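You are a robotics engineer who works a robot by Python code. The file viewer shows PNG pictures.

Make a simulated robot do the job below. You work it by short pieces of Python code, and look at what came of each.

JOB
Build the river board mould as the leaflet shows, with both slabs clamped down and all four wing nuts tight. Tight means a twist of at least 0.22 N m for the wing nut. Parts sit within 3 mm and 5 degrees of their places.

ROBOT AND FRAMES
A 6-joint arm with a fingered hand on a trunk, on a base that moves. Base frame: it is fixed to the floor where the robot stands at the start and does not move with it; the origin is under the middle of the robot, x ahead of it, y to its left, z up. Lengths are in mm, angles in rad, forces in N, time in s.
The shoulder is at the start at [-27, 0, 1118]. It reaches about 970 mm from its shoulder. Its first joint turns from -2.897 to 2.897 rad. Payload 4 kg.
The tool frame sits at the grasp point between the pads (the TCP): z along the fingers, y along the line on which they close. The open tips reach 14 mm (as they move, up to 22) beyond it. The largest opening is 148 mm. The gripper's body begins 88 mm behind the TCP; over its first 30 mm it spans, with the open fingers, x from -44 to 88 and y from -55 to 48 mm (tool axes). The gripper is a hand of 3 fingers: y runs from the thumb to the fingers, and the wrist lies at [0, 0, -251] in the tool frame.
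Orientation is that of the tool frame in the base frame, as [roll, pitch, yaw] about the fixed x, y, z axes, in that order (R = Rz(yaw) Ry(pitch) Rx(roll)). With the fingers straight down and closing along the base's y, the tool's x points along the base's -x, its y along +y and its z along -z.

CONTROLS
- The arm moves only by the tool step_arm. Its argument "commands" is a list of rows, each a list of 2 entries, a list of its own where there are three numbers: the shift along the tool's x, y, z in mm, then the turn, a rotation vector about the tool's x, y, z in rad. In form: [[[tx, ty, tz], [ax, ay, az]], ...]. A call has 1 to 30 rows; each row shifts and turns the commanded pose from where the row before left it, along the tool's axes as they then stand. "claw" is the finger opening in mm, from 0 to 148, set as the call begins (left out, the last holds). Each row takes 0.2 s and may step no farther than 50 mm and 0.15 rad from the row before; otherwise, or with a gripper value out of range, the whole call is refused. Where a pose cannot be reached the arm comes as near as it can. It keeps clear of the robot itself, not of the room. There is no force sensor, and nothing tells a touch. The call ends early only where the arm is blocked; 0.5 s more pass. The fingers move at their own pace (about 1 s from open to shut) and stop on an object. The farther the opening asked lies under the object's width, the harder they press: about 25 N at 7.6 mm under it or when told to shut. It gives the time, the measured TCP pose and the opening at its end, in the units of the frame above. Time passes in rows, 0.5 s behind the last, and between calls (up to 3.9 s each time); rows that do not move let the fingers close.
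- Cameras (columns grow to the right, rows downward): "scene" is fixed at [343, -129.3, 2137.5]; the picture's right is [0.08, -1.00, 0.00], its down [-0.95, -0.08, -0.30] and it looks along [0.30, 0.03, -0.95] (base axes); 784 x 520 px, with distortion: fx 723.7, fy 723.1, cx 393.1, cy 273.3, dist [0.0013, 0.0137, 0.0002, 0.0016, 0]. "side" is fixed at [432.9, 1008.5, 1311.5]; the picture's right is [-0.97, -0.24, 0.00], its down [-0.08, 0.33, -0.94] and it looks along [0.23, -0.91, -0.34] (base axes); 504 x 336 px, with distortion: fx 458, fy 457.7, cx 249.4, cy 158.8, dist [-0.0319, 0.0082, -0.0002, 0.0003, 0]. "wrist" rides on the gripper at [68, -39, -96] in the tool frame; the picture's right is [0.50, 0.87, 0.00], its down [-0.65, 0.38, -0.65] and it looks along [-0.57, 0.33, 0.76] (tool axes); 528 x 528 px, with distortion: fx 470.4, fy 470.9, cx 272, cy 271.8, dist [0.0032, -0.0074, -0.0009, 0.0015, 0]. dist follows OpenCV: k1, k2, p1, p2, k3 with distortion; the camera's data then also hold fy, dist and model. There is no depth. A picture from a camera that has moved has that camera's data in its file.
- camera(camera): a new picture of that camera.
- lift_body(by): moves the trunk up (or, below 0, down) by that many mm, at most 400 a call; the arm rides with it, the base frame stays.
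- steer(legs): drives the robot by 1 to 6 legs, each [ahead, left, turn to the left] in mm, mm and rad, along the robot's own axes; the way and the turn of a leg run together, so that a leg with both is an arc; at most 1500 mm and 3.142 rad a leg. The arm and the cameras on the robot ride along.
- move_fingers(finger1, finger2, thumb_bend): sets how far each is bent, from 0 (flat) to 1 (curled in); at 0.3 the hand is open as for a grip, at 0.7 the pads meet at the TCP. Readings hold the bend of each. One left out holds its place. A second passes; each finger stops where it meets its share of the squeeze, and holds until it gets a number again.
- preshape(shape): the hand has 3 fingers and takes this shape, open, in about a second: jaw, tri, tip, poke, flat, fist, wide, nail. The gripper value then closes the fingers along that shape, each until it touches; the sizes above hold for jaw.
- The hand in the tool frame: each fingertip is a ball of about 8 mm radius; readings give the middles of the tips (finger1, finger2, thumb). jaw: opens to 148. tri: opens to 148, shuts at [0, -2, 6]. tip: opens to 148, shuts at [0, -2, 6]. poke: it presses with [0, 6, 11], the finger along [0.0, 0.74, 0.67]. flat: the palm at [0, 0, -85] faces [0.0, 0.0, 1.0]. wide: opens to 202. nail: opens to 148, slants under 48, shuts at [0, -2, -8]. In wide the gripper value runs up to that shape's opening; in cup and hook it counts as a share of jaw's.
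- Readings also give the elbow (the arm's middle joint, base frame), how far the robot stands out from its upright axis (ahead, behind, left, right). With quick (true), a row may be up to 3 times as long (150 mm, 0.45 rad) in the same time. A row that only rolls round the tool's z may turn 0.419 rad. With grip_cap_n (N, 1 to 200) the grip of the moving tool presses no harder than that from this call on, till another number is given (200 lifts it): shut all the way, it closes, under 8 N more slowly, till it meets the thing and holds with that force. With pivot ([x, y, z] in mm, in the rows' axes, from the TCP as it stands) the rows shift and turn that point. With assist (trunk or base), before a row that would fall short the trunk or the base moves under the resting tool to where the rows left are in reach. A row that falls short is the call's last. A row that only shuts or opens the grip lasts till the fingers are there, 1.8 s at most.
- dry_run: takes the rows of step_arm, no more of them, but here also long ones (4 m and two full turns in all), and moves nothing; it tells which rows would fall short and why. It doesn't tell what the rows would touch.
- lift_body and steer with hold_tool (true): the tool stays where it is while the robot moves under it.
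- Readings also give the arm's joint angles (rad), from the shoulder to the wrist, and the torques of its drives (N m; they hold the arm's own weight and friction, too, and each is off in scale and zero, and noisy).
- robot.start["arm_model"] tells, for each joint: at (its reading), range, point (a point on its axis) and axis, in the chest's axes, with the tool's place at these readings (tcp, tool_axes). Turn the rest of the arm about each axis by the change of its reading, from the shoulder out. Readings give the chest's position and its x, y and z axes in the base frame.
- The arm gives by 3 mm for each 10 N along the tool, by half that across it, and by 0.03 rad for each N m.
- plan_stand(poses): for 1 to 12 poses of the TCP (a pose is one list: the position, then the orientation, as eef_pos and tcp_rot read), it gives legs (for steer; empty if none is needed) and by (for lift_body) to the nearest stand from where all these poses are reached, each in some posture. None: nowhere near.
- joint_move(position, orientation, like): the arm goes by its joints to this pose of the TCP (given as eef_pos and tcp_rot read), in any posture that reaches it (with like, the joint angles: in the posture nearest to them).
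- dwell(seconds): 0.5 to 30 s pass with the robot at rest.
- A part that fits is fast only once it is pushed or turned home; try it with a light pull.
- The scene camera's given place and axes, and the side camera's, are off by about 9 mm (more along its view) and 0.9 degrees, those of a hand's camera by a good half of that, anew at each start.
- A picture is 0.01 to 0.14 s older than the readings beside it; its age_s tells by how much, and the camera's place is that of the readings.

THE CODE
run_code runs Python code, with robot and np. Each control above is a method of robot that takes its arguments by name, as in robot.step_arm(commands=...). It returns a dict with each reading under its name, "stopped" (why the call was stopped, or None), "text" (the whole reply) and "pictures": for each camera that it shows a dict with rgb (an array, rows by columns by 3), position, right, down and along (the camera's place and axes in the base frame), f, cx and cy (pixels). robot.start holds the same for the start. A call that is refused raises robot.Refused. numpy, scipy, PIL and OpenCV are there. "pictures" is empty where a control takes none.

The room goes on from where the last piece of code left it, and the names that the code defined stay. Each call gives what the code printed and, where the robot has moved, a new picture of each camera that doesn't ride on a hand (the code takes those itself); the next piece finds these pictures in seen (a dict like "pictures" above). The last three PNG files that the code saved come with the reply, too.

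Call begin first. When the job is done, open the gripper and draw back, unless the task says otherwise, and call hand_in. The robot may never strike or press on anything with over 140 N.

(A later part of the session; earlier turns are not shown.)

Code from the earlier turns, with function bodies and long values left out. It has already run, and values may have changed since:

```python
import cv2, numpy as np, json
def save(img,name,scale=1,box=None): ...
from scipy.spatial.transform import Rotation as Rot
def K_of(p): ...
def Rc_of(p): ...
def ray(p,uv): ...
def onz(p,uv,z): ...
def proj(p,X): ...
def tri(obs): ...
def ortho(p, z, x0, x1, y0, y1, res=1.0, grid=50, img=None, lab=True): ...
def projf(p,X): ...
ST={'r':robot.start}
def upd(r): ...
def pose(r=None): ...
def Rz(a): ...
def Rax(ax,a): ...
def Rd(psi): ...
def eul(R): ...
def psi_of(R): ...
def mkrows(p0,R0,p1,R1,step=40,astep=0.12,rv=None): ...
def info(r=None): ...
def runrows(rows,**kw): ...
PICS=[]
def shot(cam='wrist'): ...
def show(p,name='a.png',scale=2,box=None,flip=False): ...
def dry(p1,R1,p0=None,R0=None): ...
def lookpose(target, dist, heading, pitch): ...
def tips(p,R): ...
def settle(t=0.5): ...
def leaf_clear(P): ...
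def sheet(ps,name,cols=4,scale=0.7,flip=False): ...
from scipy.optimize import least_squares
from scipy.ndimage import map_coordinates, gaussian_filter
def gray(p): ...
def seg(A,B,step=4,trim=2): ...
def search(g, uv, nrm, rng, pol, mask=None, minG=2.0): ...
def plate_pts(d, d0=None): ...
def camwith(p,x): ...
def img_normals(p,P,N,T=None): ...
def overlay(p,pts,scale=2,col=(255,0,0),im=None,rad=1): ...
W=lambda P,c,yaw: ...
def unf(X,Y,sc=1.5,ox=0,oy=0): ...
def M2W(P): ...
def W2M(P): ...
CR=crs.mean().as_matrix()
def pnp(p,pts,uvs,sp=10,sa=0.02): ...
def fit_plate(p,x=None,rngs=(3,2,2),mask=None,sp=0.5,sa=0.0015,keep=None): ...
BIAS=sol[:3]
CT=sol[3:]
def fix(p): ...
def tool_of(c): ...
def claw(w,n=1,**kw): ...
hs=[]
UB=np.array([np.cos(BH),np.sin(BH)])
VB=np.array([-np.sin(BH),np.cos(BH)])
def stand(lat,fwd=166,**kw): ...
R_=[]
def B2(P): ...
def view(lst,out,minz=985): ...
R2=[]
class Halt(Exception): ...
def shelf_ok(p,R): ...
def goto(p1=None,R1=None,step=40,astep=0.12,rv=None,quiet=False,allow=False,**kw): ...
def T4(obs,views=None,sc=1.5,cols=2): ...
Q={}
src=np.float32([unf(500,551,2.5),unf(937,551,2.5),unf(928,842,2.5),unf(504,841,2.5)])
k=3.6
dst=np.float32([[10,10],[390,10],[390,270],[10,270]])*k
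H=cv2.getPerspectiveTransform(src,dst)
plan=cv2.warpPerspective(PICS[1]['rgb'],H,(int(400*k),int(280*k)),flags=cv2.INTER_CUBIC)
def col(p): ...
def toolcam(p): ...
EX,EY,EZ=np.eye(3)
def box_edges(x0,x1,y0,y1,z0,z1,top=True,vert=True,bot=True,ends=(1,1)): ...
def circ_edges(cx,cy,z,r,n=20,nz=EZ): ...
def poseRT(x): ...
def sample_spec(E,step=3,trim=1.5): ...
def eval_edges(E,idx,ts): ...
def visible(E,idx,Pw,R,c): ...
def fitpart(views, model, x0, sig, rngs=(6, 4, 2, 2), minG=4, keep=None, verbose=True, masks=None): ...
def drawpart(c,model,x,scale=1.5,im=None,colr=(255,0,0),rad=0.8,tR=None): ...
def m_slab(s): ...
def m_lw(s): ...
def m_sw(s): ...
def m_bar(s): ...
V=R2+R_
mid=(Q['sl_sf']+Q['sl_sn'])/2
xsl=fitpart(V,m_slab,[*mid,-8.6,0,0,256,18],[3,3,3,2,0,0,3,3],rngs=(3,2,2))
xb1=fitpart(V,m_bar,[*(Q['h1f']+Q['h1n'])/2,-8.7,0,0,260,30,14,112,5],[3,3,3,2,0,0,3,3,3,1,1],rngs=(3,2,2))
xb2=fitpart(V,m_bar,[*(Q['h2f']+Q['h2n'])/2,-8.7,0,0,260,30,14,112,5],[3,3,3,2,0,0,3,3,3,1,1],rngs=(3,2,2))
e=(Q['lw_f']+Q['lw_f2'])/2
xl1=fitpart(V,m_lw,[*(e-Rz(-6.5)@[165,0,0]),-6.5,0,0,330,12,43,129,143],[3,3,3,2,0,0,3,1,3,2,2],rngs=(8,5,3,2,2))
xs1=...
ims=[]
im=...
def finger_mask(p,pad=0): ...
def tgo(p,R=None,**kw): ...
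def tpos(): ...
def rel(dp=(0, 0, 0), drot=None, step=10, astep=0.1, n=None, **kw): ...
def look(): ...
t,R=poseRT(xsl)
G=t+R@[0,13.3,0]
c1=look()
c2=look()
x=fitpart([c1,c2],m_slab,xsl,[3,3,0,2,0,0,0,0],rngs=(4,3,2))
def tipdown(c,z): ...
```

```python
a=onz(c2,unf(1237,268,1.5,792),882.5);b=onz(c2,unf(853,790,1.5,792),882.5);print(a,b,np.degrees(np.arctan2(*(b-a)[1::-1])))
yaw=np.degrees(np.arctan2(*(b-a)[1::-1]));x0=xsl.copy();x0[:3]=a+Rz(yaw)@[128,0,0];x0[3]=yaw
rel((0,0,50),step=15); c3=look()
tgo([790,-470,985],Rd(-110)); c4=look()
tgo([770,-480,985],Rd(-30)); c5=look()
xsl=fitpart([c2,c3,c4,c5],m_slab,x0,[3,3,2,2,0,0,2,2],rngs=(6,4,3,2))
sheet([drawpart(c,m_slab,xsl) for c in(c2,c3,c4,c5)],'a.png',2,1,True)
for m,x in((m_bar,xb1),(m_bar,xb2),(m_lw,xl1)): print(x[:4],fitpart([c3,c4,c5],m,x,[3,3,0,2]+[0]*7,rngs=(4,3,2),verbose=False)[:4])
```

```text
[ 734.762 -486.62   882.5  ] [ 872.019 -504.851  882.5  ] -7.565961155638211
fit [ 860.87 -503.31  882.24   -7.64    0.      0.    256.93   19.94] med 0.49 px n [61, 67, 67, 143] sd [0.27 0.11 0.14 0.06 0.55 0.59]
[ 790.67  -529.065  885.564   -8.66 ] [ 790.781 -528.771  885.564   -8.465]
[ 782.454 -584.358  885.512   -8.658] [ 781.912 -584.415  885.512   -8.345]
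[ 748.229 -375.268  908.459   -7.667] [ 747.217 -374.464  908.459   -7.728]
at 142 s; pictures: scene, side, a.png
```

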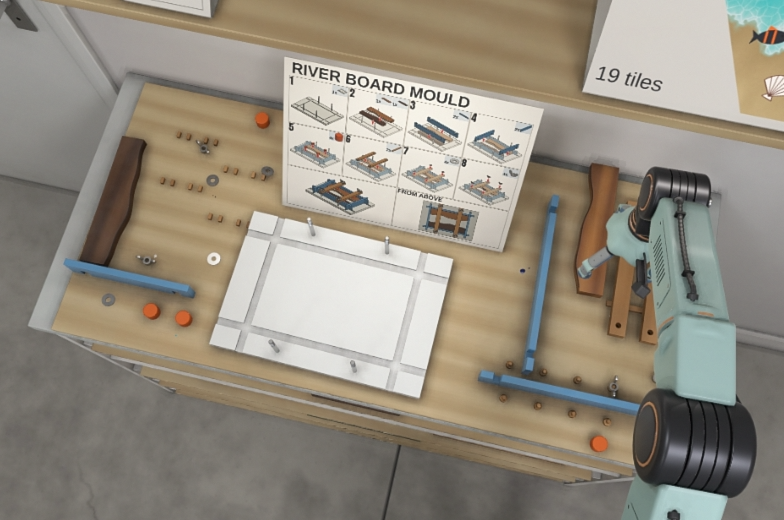

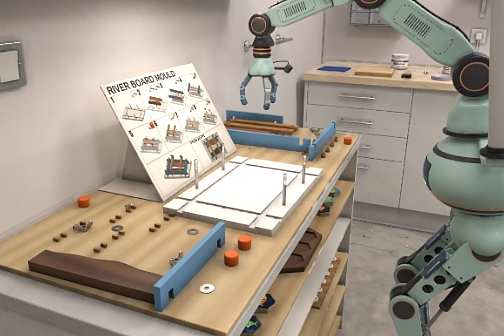

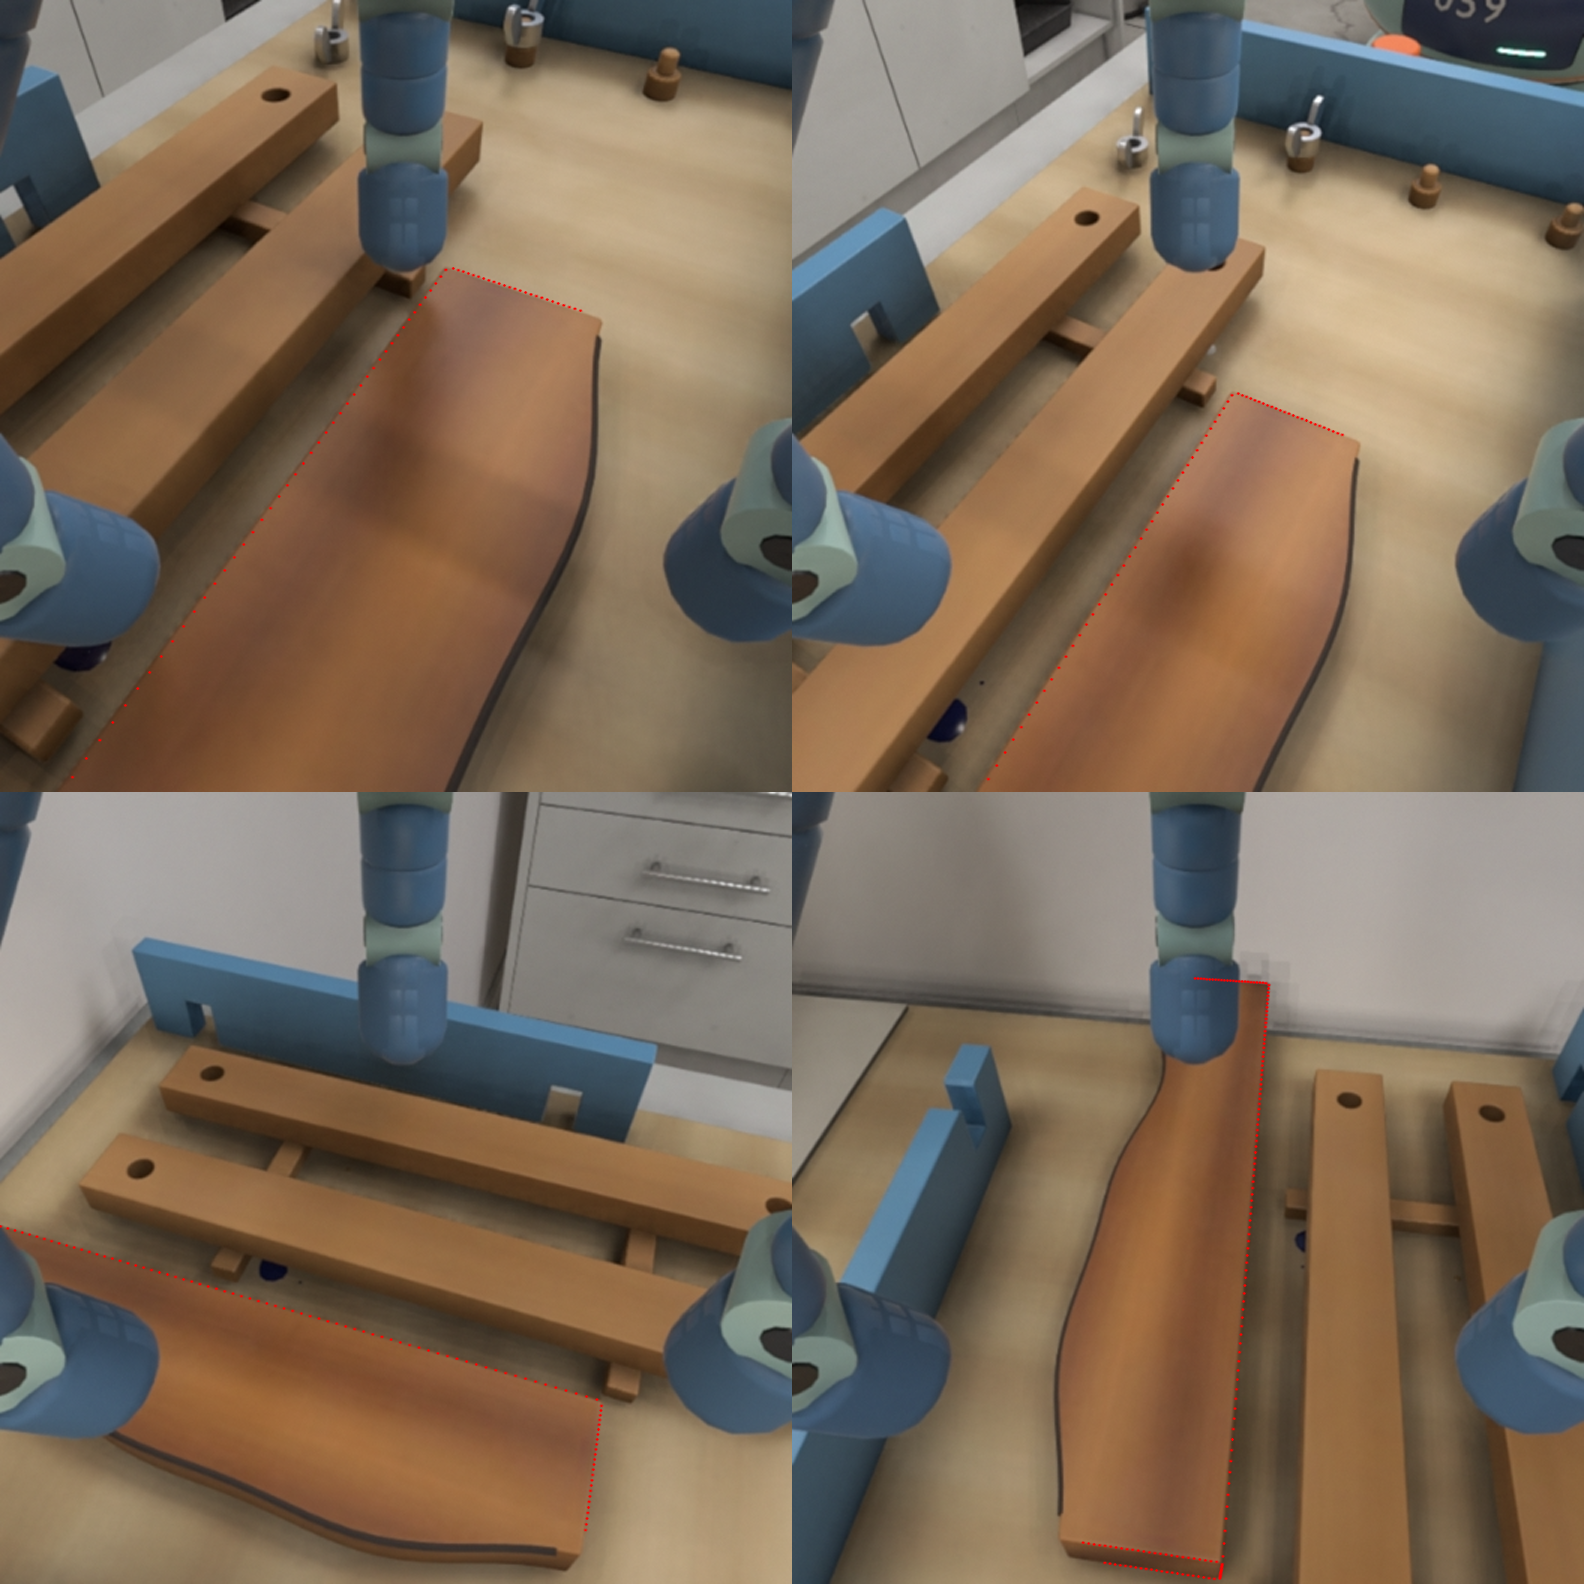

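```python
t,R=poseRT(xsl); G=t+R@[-25,21,0]
tgo([800,-480,960],Rd(-110)); claw(28)
tgo([G[0],G[1],930],Rd(-187.6)); tgo([G[0],G[1],900],Rd(-187.6),step=10); settle()
def st(tag=''):
    r=ST['r']; print(tag,'p',tpos(),'w',r['width'],'tips',r['fingertips'],'tq',r['joint torques'])
st(); z0=tpos()[2]
for i in range(4):
    rel((0,0,-1.5)); settle(); st(z0-1.5*(i+1))
c=fix(shot()); save(drawpart(c,m_slab,xsl)[::-1,::-1],'a.png')
```

```text
p [ 839.516 -478.652  900.542] w 27.9 tips [[19.6, 11.9, 5.7], [-18.9, 10.3, 6.5], [-0.5, -21.6, 6.4]] tq [0.37, -28.45, 0.32, -6.33, 0.07, -0.05, 0.03]
899.0415808486456 p [ 838.516 -477.952  899.042] w 27.9 tips [[19.6, 11.9, 5.7], [-18.9, 10.3, 6.5], [-0.5, -21.6, 6.4]] tq [0.56, -27.39, 0.47, -6.21, 0.05, -0.02, 0.07]
897.5415808486456 p [ 837.516 -478.552  897.942] w 27.9 tips [[19.6, 11.9, 5.7], [-18.9, 10.3, 6.5], [-0.5, -21.6, 6.4]] tq [0.44, -27.56, 0.59, -6.08, 0.04, 0.0, 0.1]
896.0415808486456 p [ 838.616 -478.252  896.142] w 27.9 tips [[19.6, 11.9, 5.7], [-18.9, 10.3, 6.5], [-0.5, -21.6, 6.4]] tq [0.19, -27.83, 0.34, -6.29, 0.06, -0.03, 0.1]
894.5415808486456 p [ 839.316 -478.952  896.242] w 28.4 tips [[19.6, 11.9, 5.7], [-18.4, 10.7, 4.8], [-0.5, -21.6, 6.4]] tq [-0.15, -26.72, 0.31, -5.69, 0.06, 0.1, 0.03]
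at 155 s; pictures: scene, side, a.png
```

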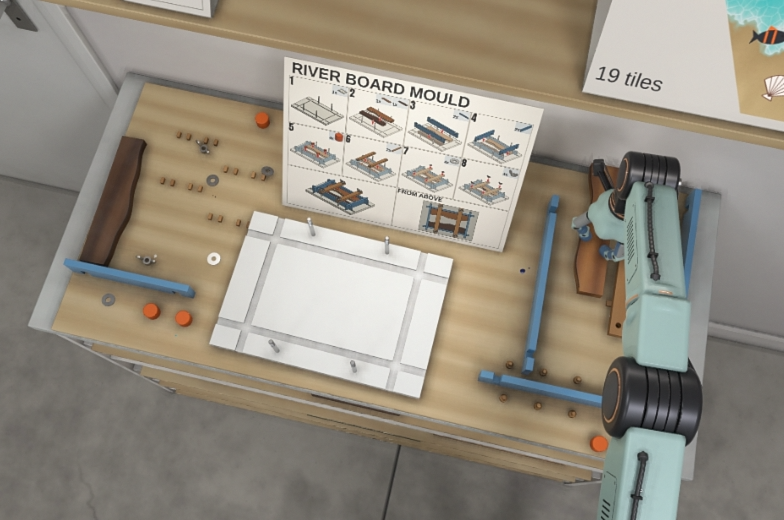

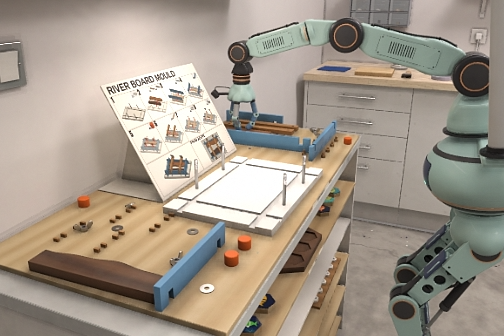

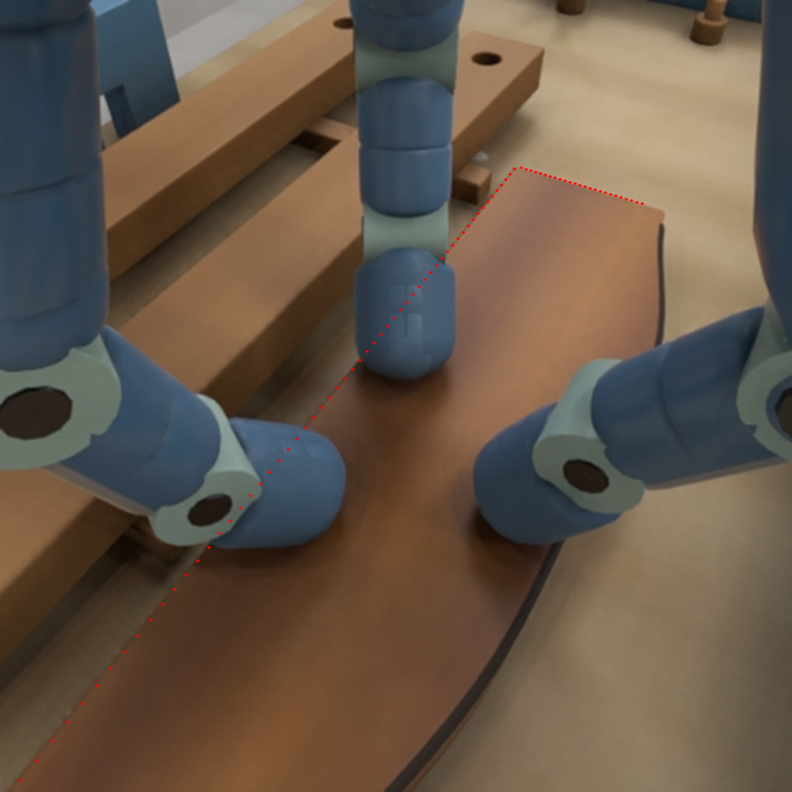

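```python
rel((0,0,-2)); settle(); st()
d=np.r_[-66*UB+13*VB,0]
rel(d,step=4); settle(); st()
rel((0,0,55),step=10); claw(95); c1=look()
x0=xsl.copy();x0[:3]+=d
xsl=fitpart([c1],m_slab,x0,[3,3,0,2,0,0,0,0],rngs=(12,8,4,3,2)); print(B2(xsl[:3]))
save(drawpart(c1,m_slab,xsl)[::-1,::-1],'a.png')
```

```text
p [ 839.316 -478.752  896.342] w 27.1 tips [[19.6, 11.9, 5.7], [-18.6, 11.0, 6.4], [-0.5, -21.6, 6.4]] tq [0.86, -22.33, 0.35, -3.79, 0.03, 0.1, 0.08]
 p [ 775.816 -457.252  896.642] w 28.7 tips [[19.6, 11.9, 5.7], [-18.6, 11.0, 6.4], [-0.5, -21.6, 6.4]] tq [0.37, -19.2, 0.64, -2.65, 0.18, 0.56, 0.08]
fit [ 797.3  -481.32  882.24   -7.64    0.      0.    256.93   19.94] med 0.00 px n [0] sd [3. 3. 2.]
[ 856.151 -366.549  882.244]
at 164 s; pictures: scene, side, a.png
```

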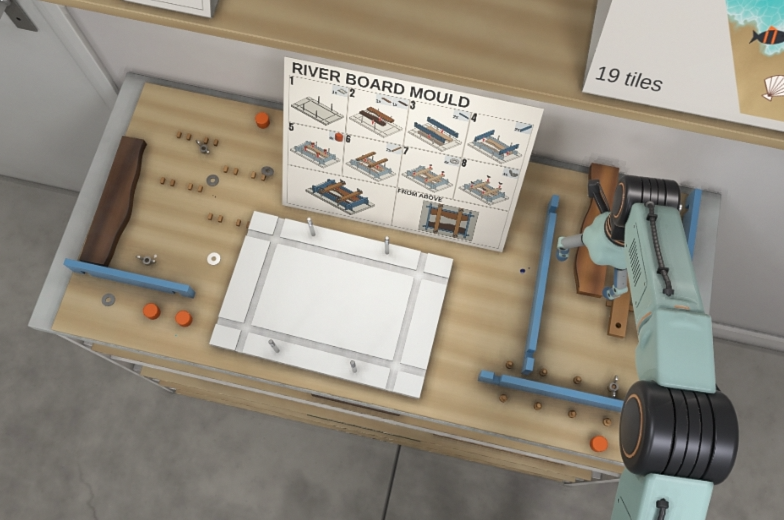

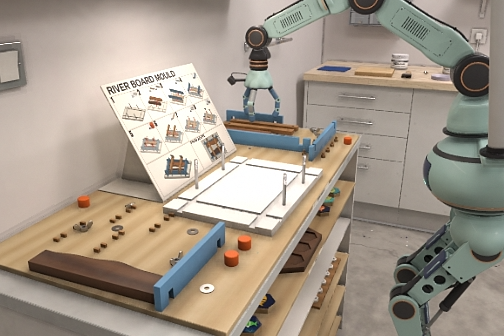

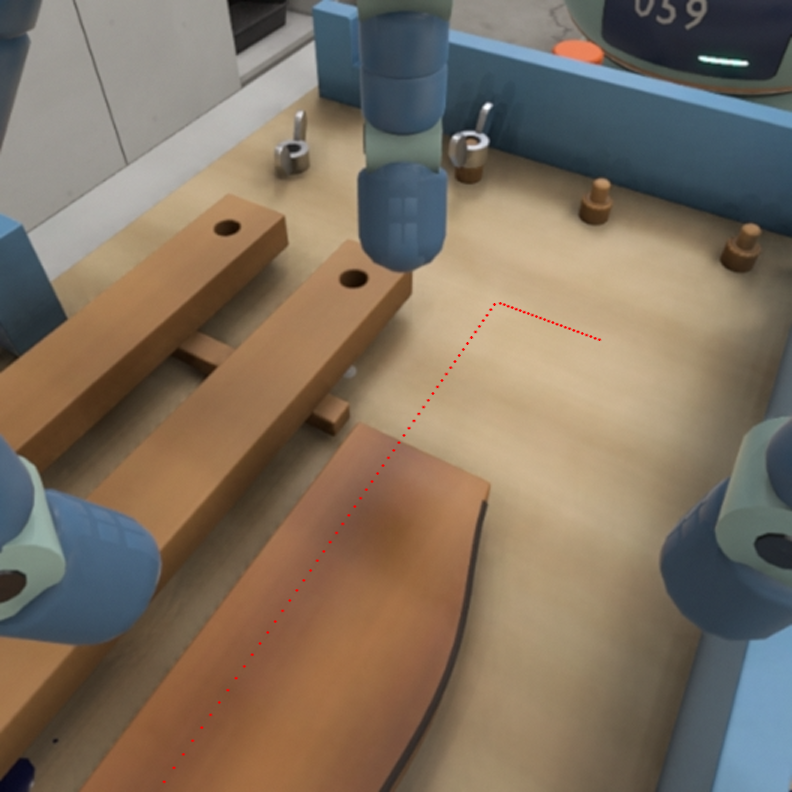

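```python
x0=xsl.copy();x0[:3]-=d
tgo([790,-470,975],Rd(-110)); c4=look()
tgo([800,-485,960],Rd(-7.6)); c5=look()
xsl=fitpart([c1,c4,c5],m_slab,x0,[3,3,0,2,0,0,0,0],rngs=(6,4,3,2)); print(B2(xsl[:3]))
xb1=fitpart([c1,c4,c5],m_bar,xb1,[3,3,0,2]+[0]*7,rngs=(4,3,2))
t,R=poseRT(xsl);tb,Rb=poseRT(xb1)
for xx in(-60,-45,-30,0): print(xx,'gap',((t+R@[xx,0,0]-tb)@Rb)[1]-14)
# wavy edge profile
def slab_ortho(c,x,res=0.25):
    t,R=poseRT(x);X,Y=np.meshgrid(np.arange(-140,140,res),np.arange(-40,75,res))
    uv=projf(c,np.c_[X.ravel(),Y.ravel(),0*X.ravel()]@R.T+t).reshape(*X.shape,2).astype(np.float32)
    im=cv2.remap(c['rgb'],uv[...,0],uv[...,1],cv2.INTER_CUBIC)
    for a in range(-120,121,20):
        for b in range(-20,61,10): cv2.drawMarker(im,(int((a+140)/res),int((b+40)/res)),(0,255,0) if a and b else (255,0,0),0,5)
    return im
xold=np.array([798.93,-484.83,882.55,-8.65,0,0])
save(np.vstack([slab_ortho(R2[0],xold),slab_ortho(R2[1],xold),slab_ortho(c4,xsl)]),'a.png')
```

```text
fit [ 861.7  -504.13  882.24   -7.8     0.      0.    256.93   19.94] med 0.36 px n [61, 62, 165] sd [0.09 0.05 0.04]
[ 923.09  -380.247  882.244]
fit [ 791.53 -529.36  885.56   -8.6     0.      0.    259.09   27.47   14.08  111.79    4.81] med 0.59 px n [105, 185, 120] sd [0.18 0.05 0.04]
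-60 gap 20.596362334282233
-45 gap 20.806965234040057
-30 gap 21.01756813379781
0 gap 21.43877393331335
at 171 s; pictures: scene, side, a.png
```

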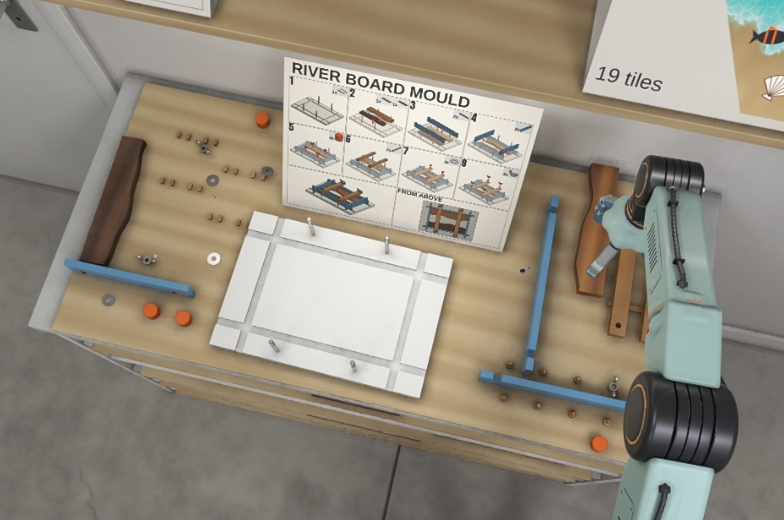

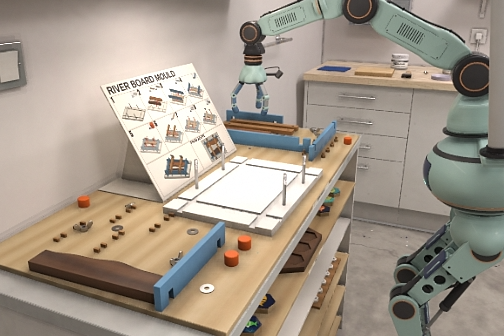

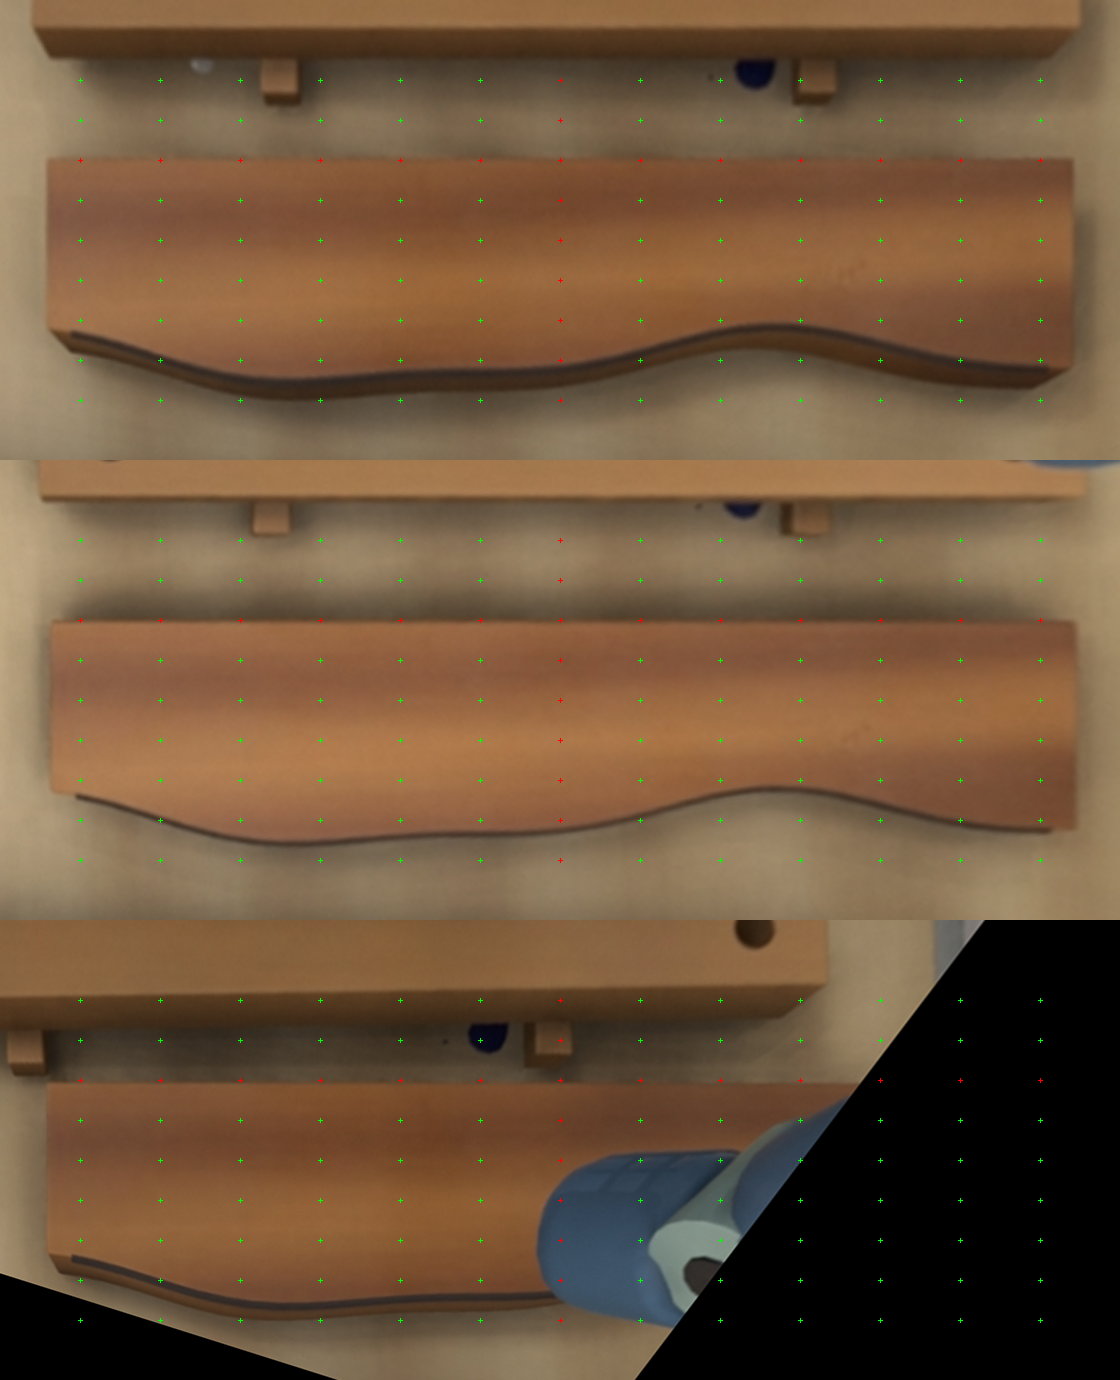

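```python
claw(88); G=t+R@[-45,42.3,0]
tgo([G[0],G[1],930],Rd(-7.8)); tgo([G[0],G[1],903],Rd(-7.8),step=10); c=look(); st()
x=fitpart([c],m_slab,xsl,[3,3,0,1,0,0,0,0],rngs=(6,4,3,2))
pt,Rt=tool_of(c);tt,RR=poseRT(x);print('tips in slab frame',(pt+np.array(c['r']['fingertips'])@Rt.T-tt)@RR)
save(overlay(c,tipdown(c,882),1.5,(0,255,0),drawpart(c,m_slab,x))[::-1,::-1],'a.png')
```

```text
p [ 822.016 -457.252  902.042] w 87.3 tips [[45.3, 26.7, 6.4], [-45.3, 25.8, 5.4], [0.0, -51.8, 5.8]] tq [0.65, -26.65, -0.14, -5.9, 0.06, 0.06, 0.05]
fit [ 861.9  -503.29  882.24   -7.84    0.      0.    256.93   19.94] med 0.13 px n [75] sd [0.21 0.07 0.05]
tips in slab frame [[-90.92   67.302  13.233]
 [ -0.321  66.266  14.143]
 [-45.737 -11.266  13.786]]
at 174 s; pictures: scene, side, a.png
```

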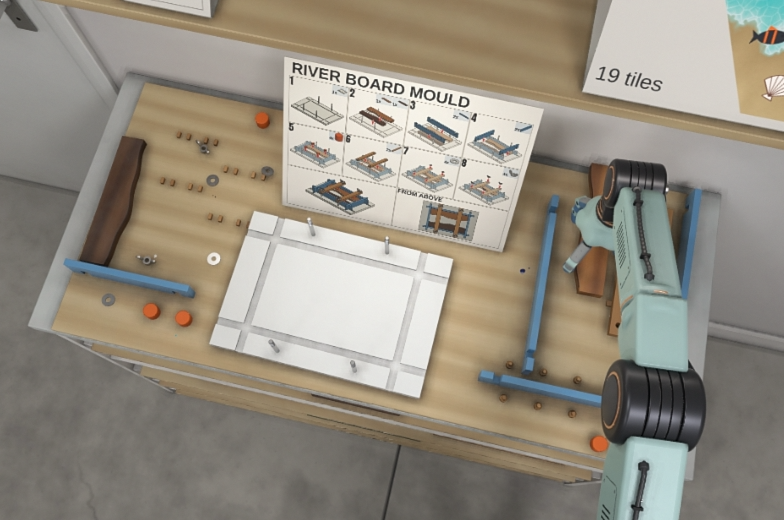

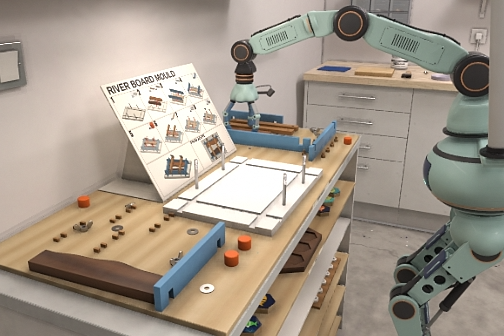

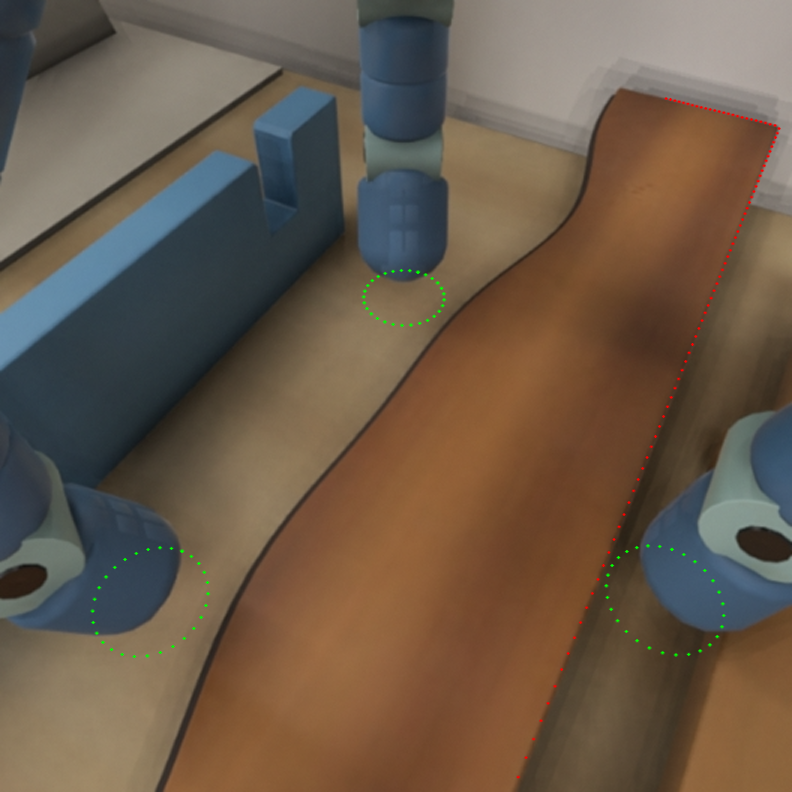

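```python
rel(np.r_[1.5*VB,0]); 
for i in range(3):
    rel((0,0,-6.5),step=3.5); st()
if tpos()[2]<885:
    claw(0,3,grip_cap_n=20); st(); c=look(); st()
    x=fitpart([c],m_slab,xsl,[3,3,0,2,0,0,0,0],rngs=(12,8,4,3,2))
    save(drawpart(c,m_slab,x)[::-1,::-1],'a.png')
```

```text
p [ 821.216 -455.852  897.442] w 87.3 tips [[45.3, 26.7, 6.4], [-45.3, 25.8, 5.4], [0.0, -51.8, 5.8]] tq [0.56, -26.66, 0.21, -5.79, 0.02, -0.01, 0.05]
 p [ 821.516 -455.452  889.342] w 87.3 tips [[45.3, 26.7, 6.4], [-45.3, 25.8, 5.4], [0.0, -51.8, 5.8]] tq [0.47, -27.29, 0.69, -5.66, -0.03, 0.06, 0.06]
 p [ 822.016 -455.352  882.542] w 87.3 tips [[45.3, 26.7, 6.4], [-45.3, 25.8, 5.4], [0.0, -51.8, 5.8]] tq [0.36, -26.88, 0.63, -6.29, 0.02, -0.03, 0.06]
 p [ 822.016 -455.252  882.742] w 60.2 tips [[16.1, 17.0, 2.9], [-13.9, 16.4, 1.1], [-0.1, -47.6, 5.8]] tq [0.25, -27.37, -0.02, -5.97, -0.04, 0.05, 0.11]
 p [ 822.016 -454.952  883.042] w 60.2 tips [[17.2, 15.6, 1.7], [-13.0, 15.6, 2.5], [0.3, -49.3, 5.8]] tq [0.42, -27.33, 0.42, -5.99, -0.01, -0.02, 0.06]
fit [ 863.64 -503.91  882.24   -6.14    0.      0.    256.93   19.94] med 0.35 px n [45] sd [0.33 0.09 0.07]
at 179 s; pictures: scene, side, a.png
```

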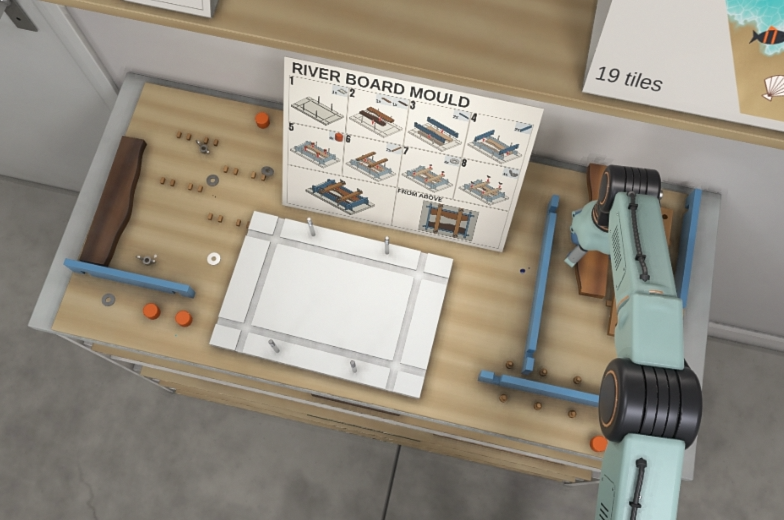

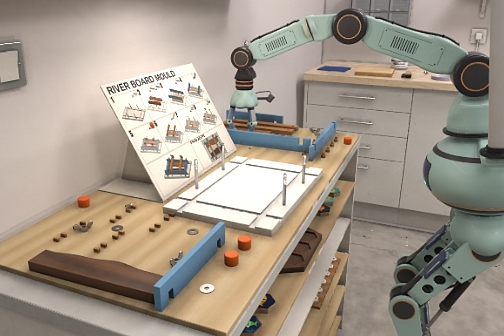

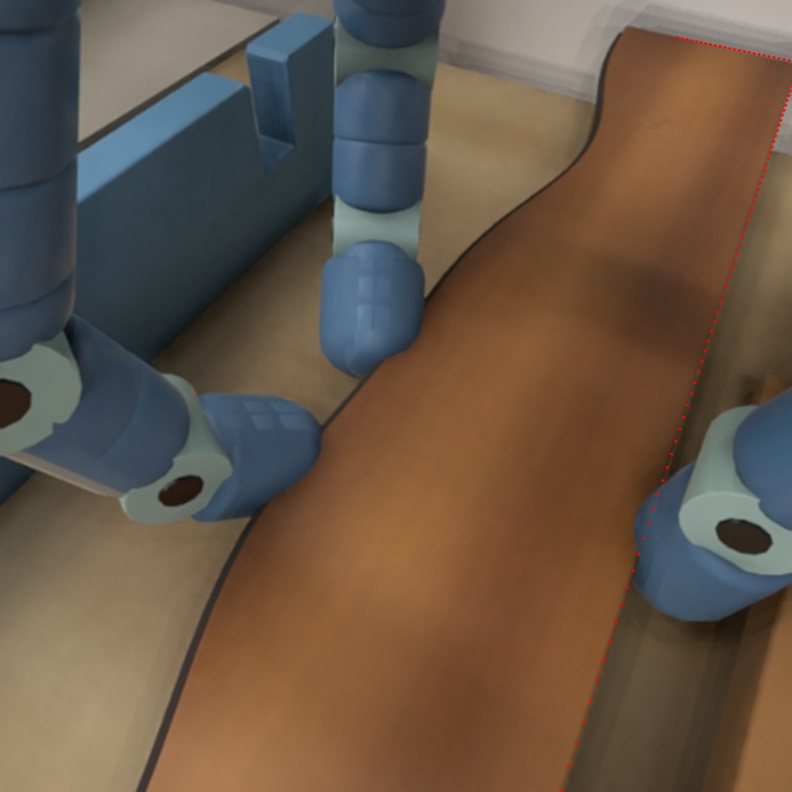

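```python
rel(np.r_[-10*UB+6*VB,0],step=4); rel(np.r_[-56*UB+9*VB,0],drot=(0,0,-1.5),step=6); settle(); st()
claw(90,2); st(); rel((0,0,60),step=10); c1=look()
x0=x.copy();x0[:3]+=np.r_[-66*UB+15*VB,0];x0[3]-=1.5
xsl=fitpart([c1],m_slab,x0,[3,3,0,2,0,0,0,0],rngs=(12,8,4,3,2)); print(B2(xsl[:3]))
save(drawpart(c1,m_slab,xsl)[::-1,::-1],'a.png')
```

```text
p [ 758.116 -431.952  881.742] w 60.8 tips [[17.8, 14.2, 3.3], [-14.6, 13.1, 2.6], [0.1, -51.0, 6.0]] tq [-0.25, -24.2, 0.26, -5.49, 0.12, 0.02, 0.06]
 p [ 758.316 -431.852  881.842] w 90.8 tips [[45.3, 27.0, 6.0], [-46.3, 26.6, 6.0], [0.6, -54.8, 6.2]] tq [0.41, -24.14, 0.16, -5.47, 0.06, 0.12, -0.07]
fit [ 797.49 -482.02  882.24   -6.74    0.      0.    256.93   19.94] med 0.15 px n [92] sd [0.2  0.07 0.07]
[ 856.438 -367.219  882.244]
at 186 s; pictures: scene, side, a.png
```

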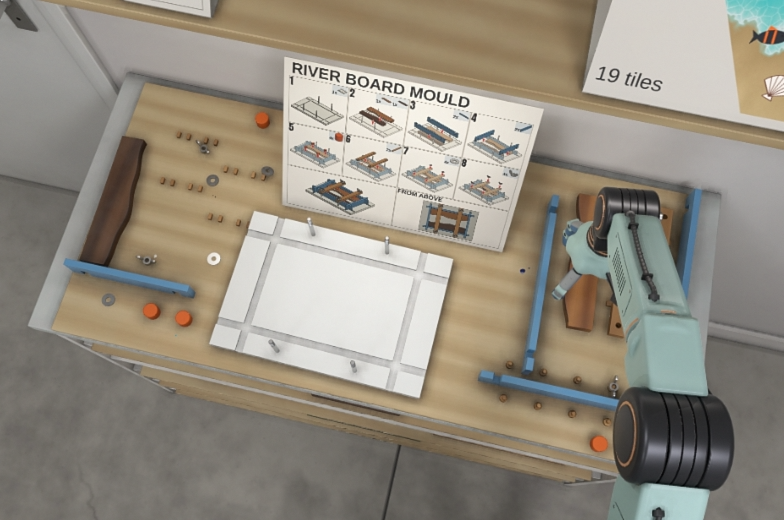

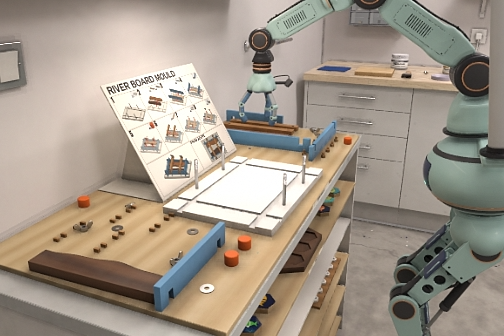

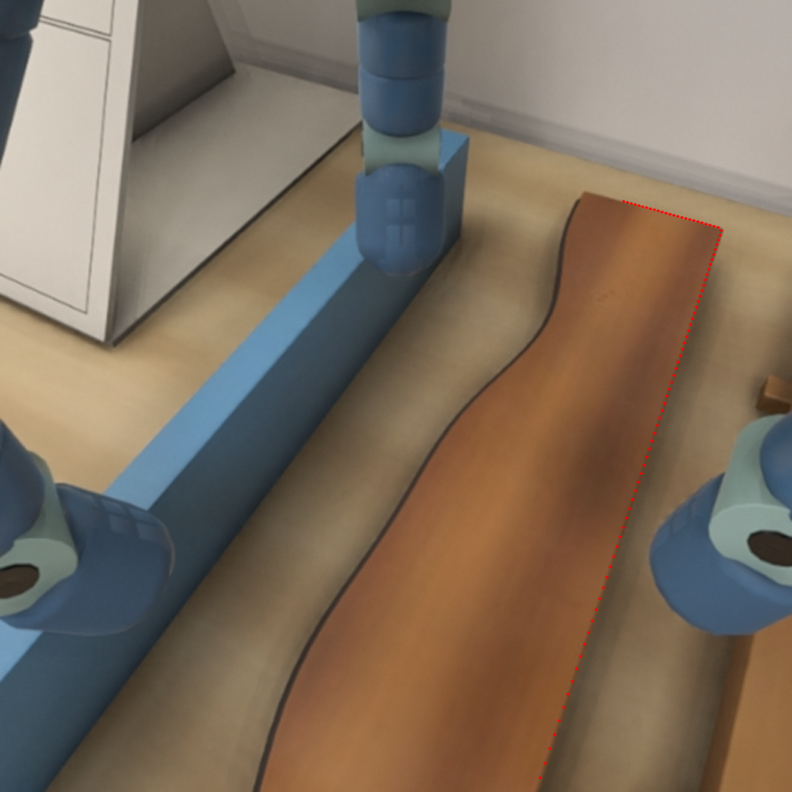

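```python
t,R=poseRT(xsl); G=t+R@[-3,12.5,0]; ps_=xsl[3]-180
tgo([790,-465,960],Rd(-100),claw=95); tgo([G[0],G[1],930],Rd(ps_)); tgo([G[0],G[1],903],Rd(ps_),step=10); c=look()
x=fitpart([c],m_slab,xsl,[3,3,0,1,0,0,0,0],rngs=(6,4,3,2))
def tips_in(c,x):
    pt,Rt=tool_of(c);tt,RR=poseRT(x);return (pt+np.array(c['r']['fingertips'])@Rt.T-tt)@RR
T=tips_in(c,x);print(T)
if np.linalg.norm(x[:2]-xsl[:2])<3 and T[:2,1].max()<-12:
    rel((0,0,880-tpos()[2]),step=5); st()
    for w in(80,75,70):
        claw(w,2,grip_cap_n=20); st(w)
    c=look()
save(drawpart(c,m_slab,x)[::-1,::-1],'a.png')
```

```text
fit [ 795.97 -482.09  882.24   -6.61    0.      0.    256.93   19.94] med 0.30 px n [90] sd [0.17 0.08 0.11]
[[ 48.419 -14.618  14.957]
 [-46.98  -15.576  15.726]
 [ -0.051  66.799  13.487]]
 p [ 797.916 -469.352  880.542] w 93.3 tips [[48.5, 27.0, 5.7], [-46.9, 28.0, 5.2], [0.0, -54.4, 7.1]] tq [0.41, -26.22, 0.41, -5.66, 0.09, -0.01, 0.06]
80 p [ 797.816 -469.352  880.842] w 79.9 tips [[41.0, 23.9, 6.2], [-40.7, 24.0, 4.7], [-0.2, -47.6, 6.1]] tq [0.04, -26.16, 0.49, -5.97, 0.02, 0.03, 0.16]
75 p [ 797.816 -469.352  880.942] w 75.6 tips [[39.5, 22.6, 6.3], [-40.5, 23.5, 6.1], [-0.2, -45.9, 5.8]] tq [0.62, -25.8, 0.56, -5.61, 0.02, -0.01, 0.03]
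70 p [ 797.916 -469.452  880.842] w 71.1 tips [[36.7, 20.9, 5.3], [-37.5, 21.2, 6.1], [-0.2, -45.7, 5.9]] tq [0.34, -25.65, 0.14, -6.21, 0.11, 0.01, 0.1]
at 199 s; pictures: scene, side, a.png
```

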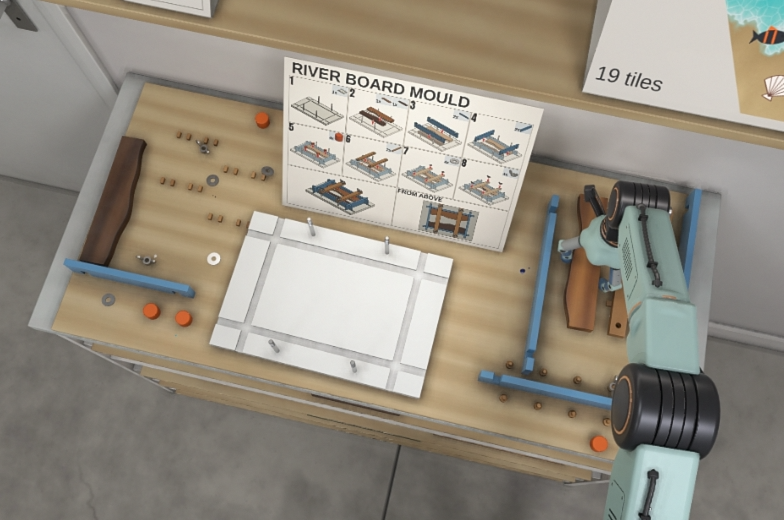

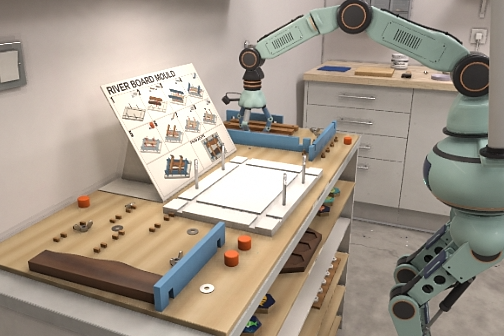

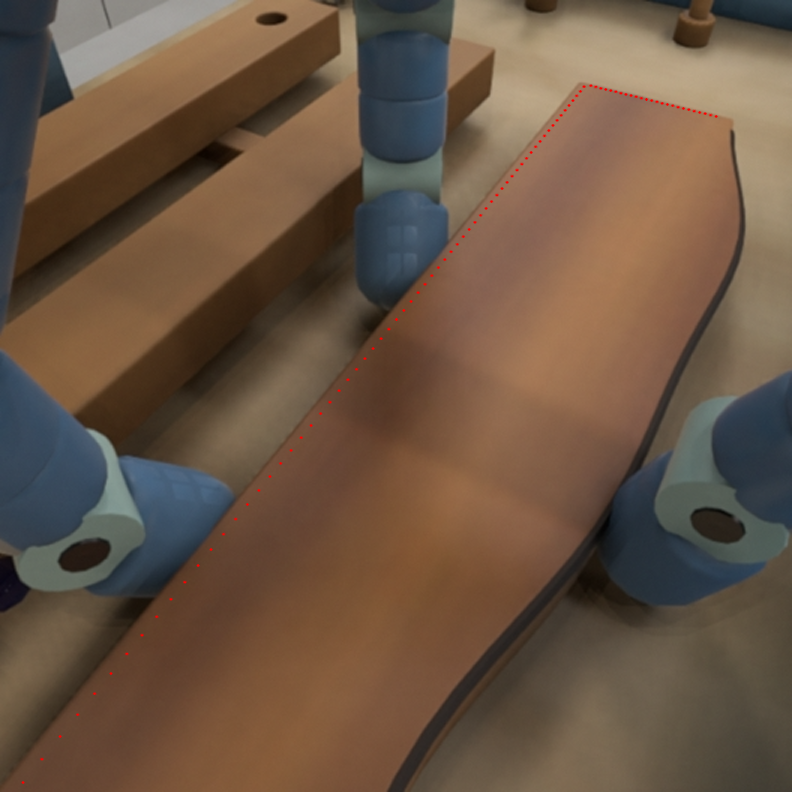

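```python
claw(65,2); st(); cg=look()
xg=fitpart([cg],m_slab,x,[3,3,0,1,0,0,0,0],rngs=(6,4,3,2))
def inhand(c,x):
    pt,Rt=tool_of(c);tt,RR=poseRT(x); return Rt.T@(tt-pt),Rt.T@RR
def fromhand(c,h,shape):
    pt,Rt=tool_of(c); return np.r_[pt+Rt@h[0],Rot.from_matrix(Rt@h[1]).as_euler('ZYX',degrees=True),shape]
hnd=inhand(cg,xg);print(hnd)
rel((0,0,10),step=3); c=look(); st()
sheet([drawpart(cg,m_slab,xg),drawpart(c,m_slab,fromhand(c,hnd,xg[6:]))],'a.png',2,1,True)
```

```text
p [ 797.816 -469.652  880.942] w 67.0 tips [[32.4, 19.6, 5.2], [-33.1, 19.7, 5.0], [-0.3, -43.6, 5.1]] tq [0.29, -25.9, 0.29, -5.52, 0.3, 0.01, 0.03]
fit [ 795.1  -483.58  882.24   -6.5     0.      0.    256.93   19.94] med 0.18 px n [73] sd [0.17 0.07 0.05]
(array([-0.87 , 14.334, -1.425]), array([[ 1.   , -0.001, -0.002],
       [-0.001, -1.   ,  0.001],
       [-0.002, -0.001, -1.   ]]))
 p [ 797.216 -470.452  890.242] w 67.7 tips [[33.1, 18.5, 5.1], [-32.8, 18.8, 4.6], [-0.7, -44.9, 5.7]] tq [0.22, -26.99, 0.46, -6.39, 0.08, 0.01, 0.07]
at 202 s; pictures: scene, side, a.png
```

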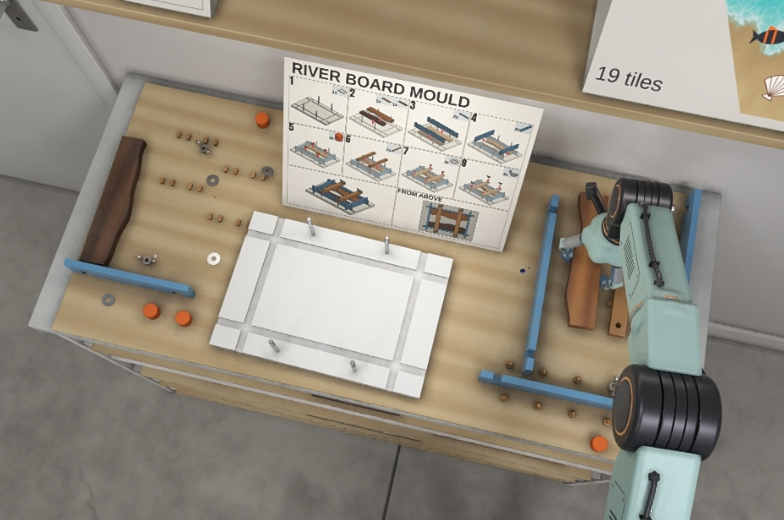

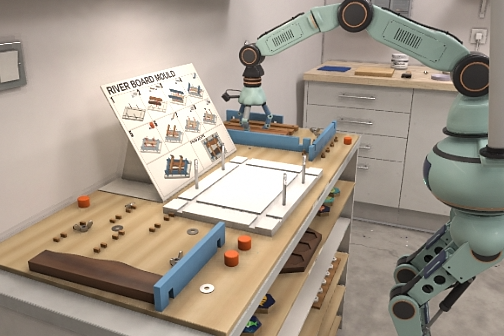

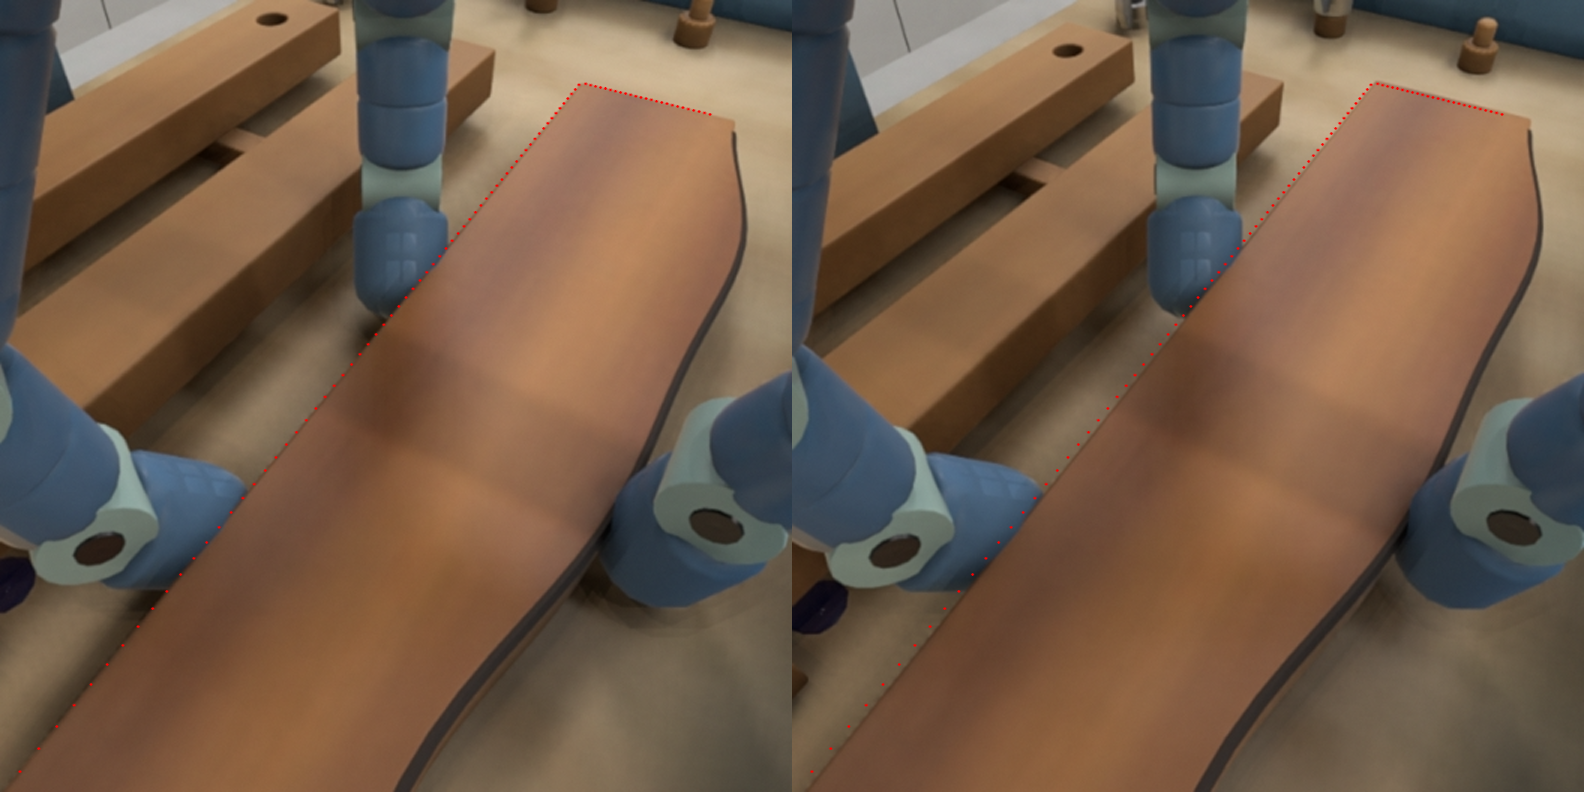

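```python
rel((0,0,105),step=12)
tgo([700,-440,998],Rd(-100),step=20,astep=0.08)
stand(70,190); c=look(); st()
print(W2M(tpos()))
x=fitpart([c],m_slab,fromhand(c,hnd,xg[6:]),[1,1,0.5,1,0.3,0,0,0],rngs=(6,4,3,2)); print(inhand(c,x))
save(drawpart(c,m_slab,x)[::-1,::-1],'a.png')
```

```text
stand: fwd 192 lat 75 head -0.142
 p [741.416  29.648 998.042] w 64.5 tips [[27.7, 20.9, 5.6], [-28.8, 21.1, 3.7], [0.3, -42.9, 6.2]] tq [0.63, -21.41, 0.5, -5.96, 0.08, 0.06, 0.06]
[ 45.226  45.994 118.621]
fit [755.23  26.17 999.27  80.46  -0.53  -0.04 256.93  19.94] med 0.15 px n [75] sd [0.29 1.01 0.51 0.16 0.31]
(array([-0.764, 13.963, -1.325]), array([[ 1.   , -0.008, -0.005],
       [-0.008, -1.   ,  0.002],
       [-0.005, -0.001, -1.   ]]))
at 215 s; pictures: scene, side, a.png
```

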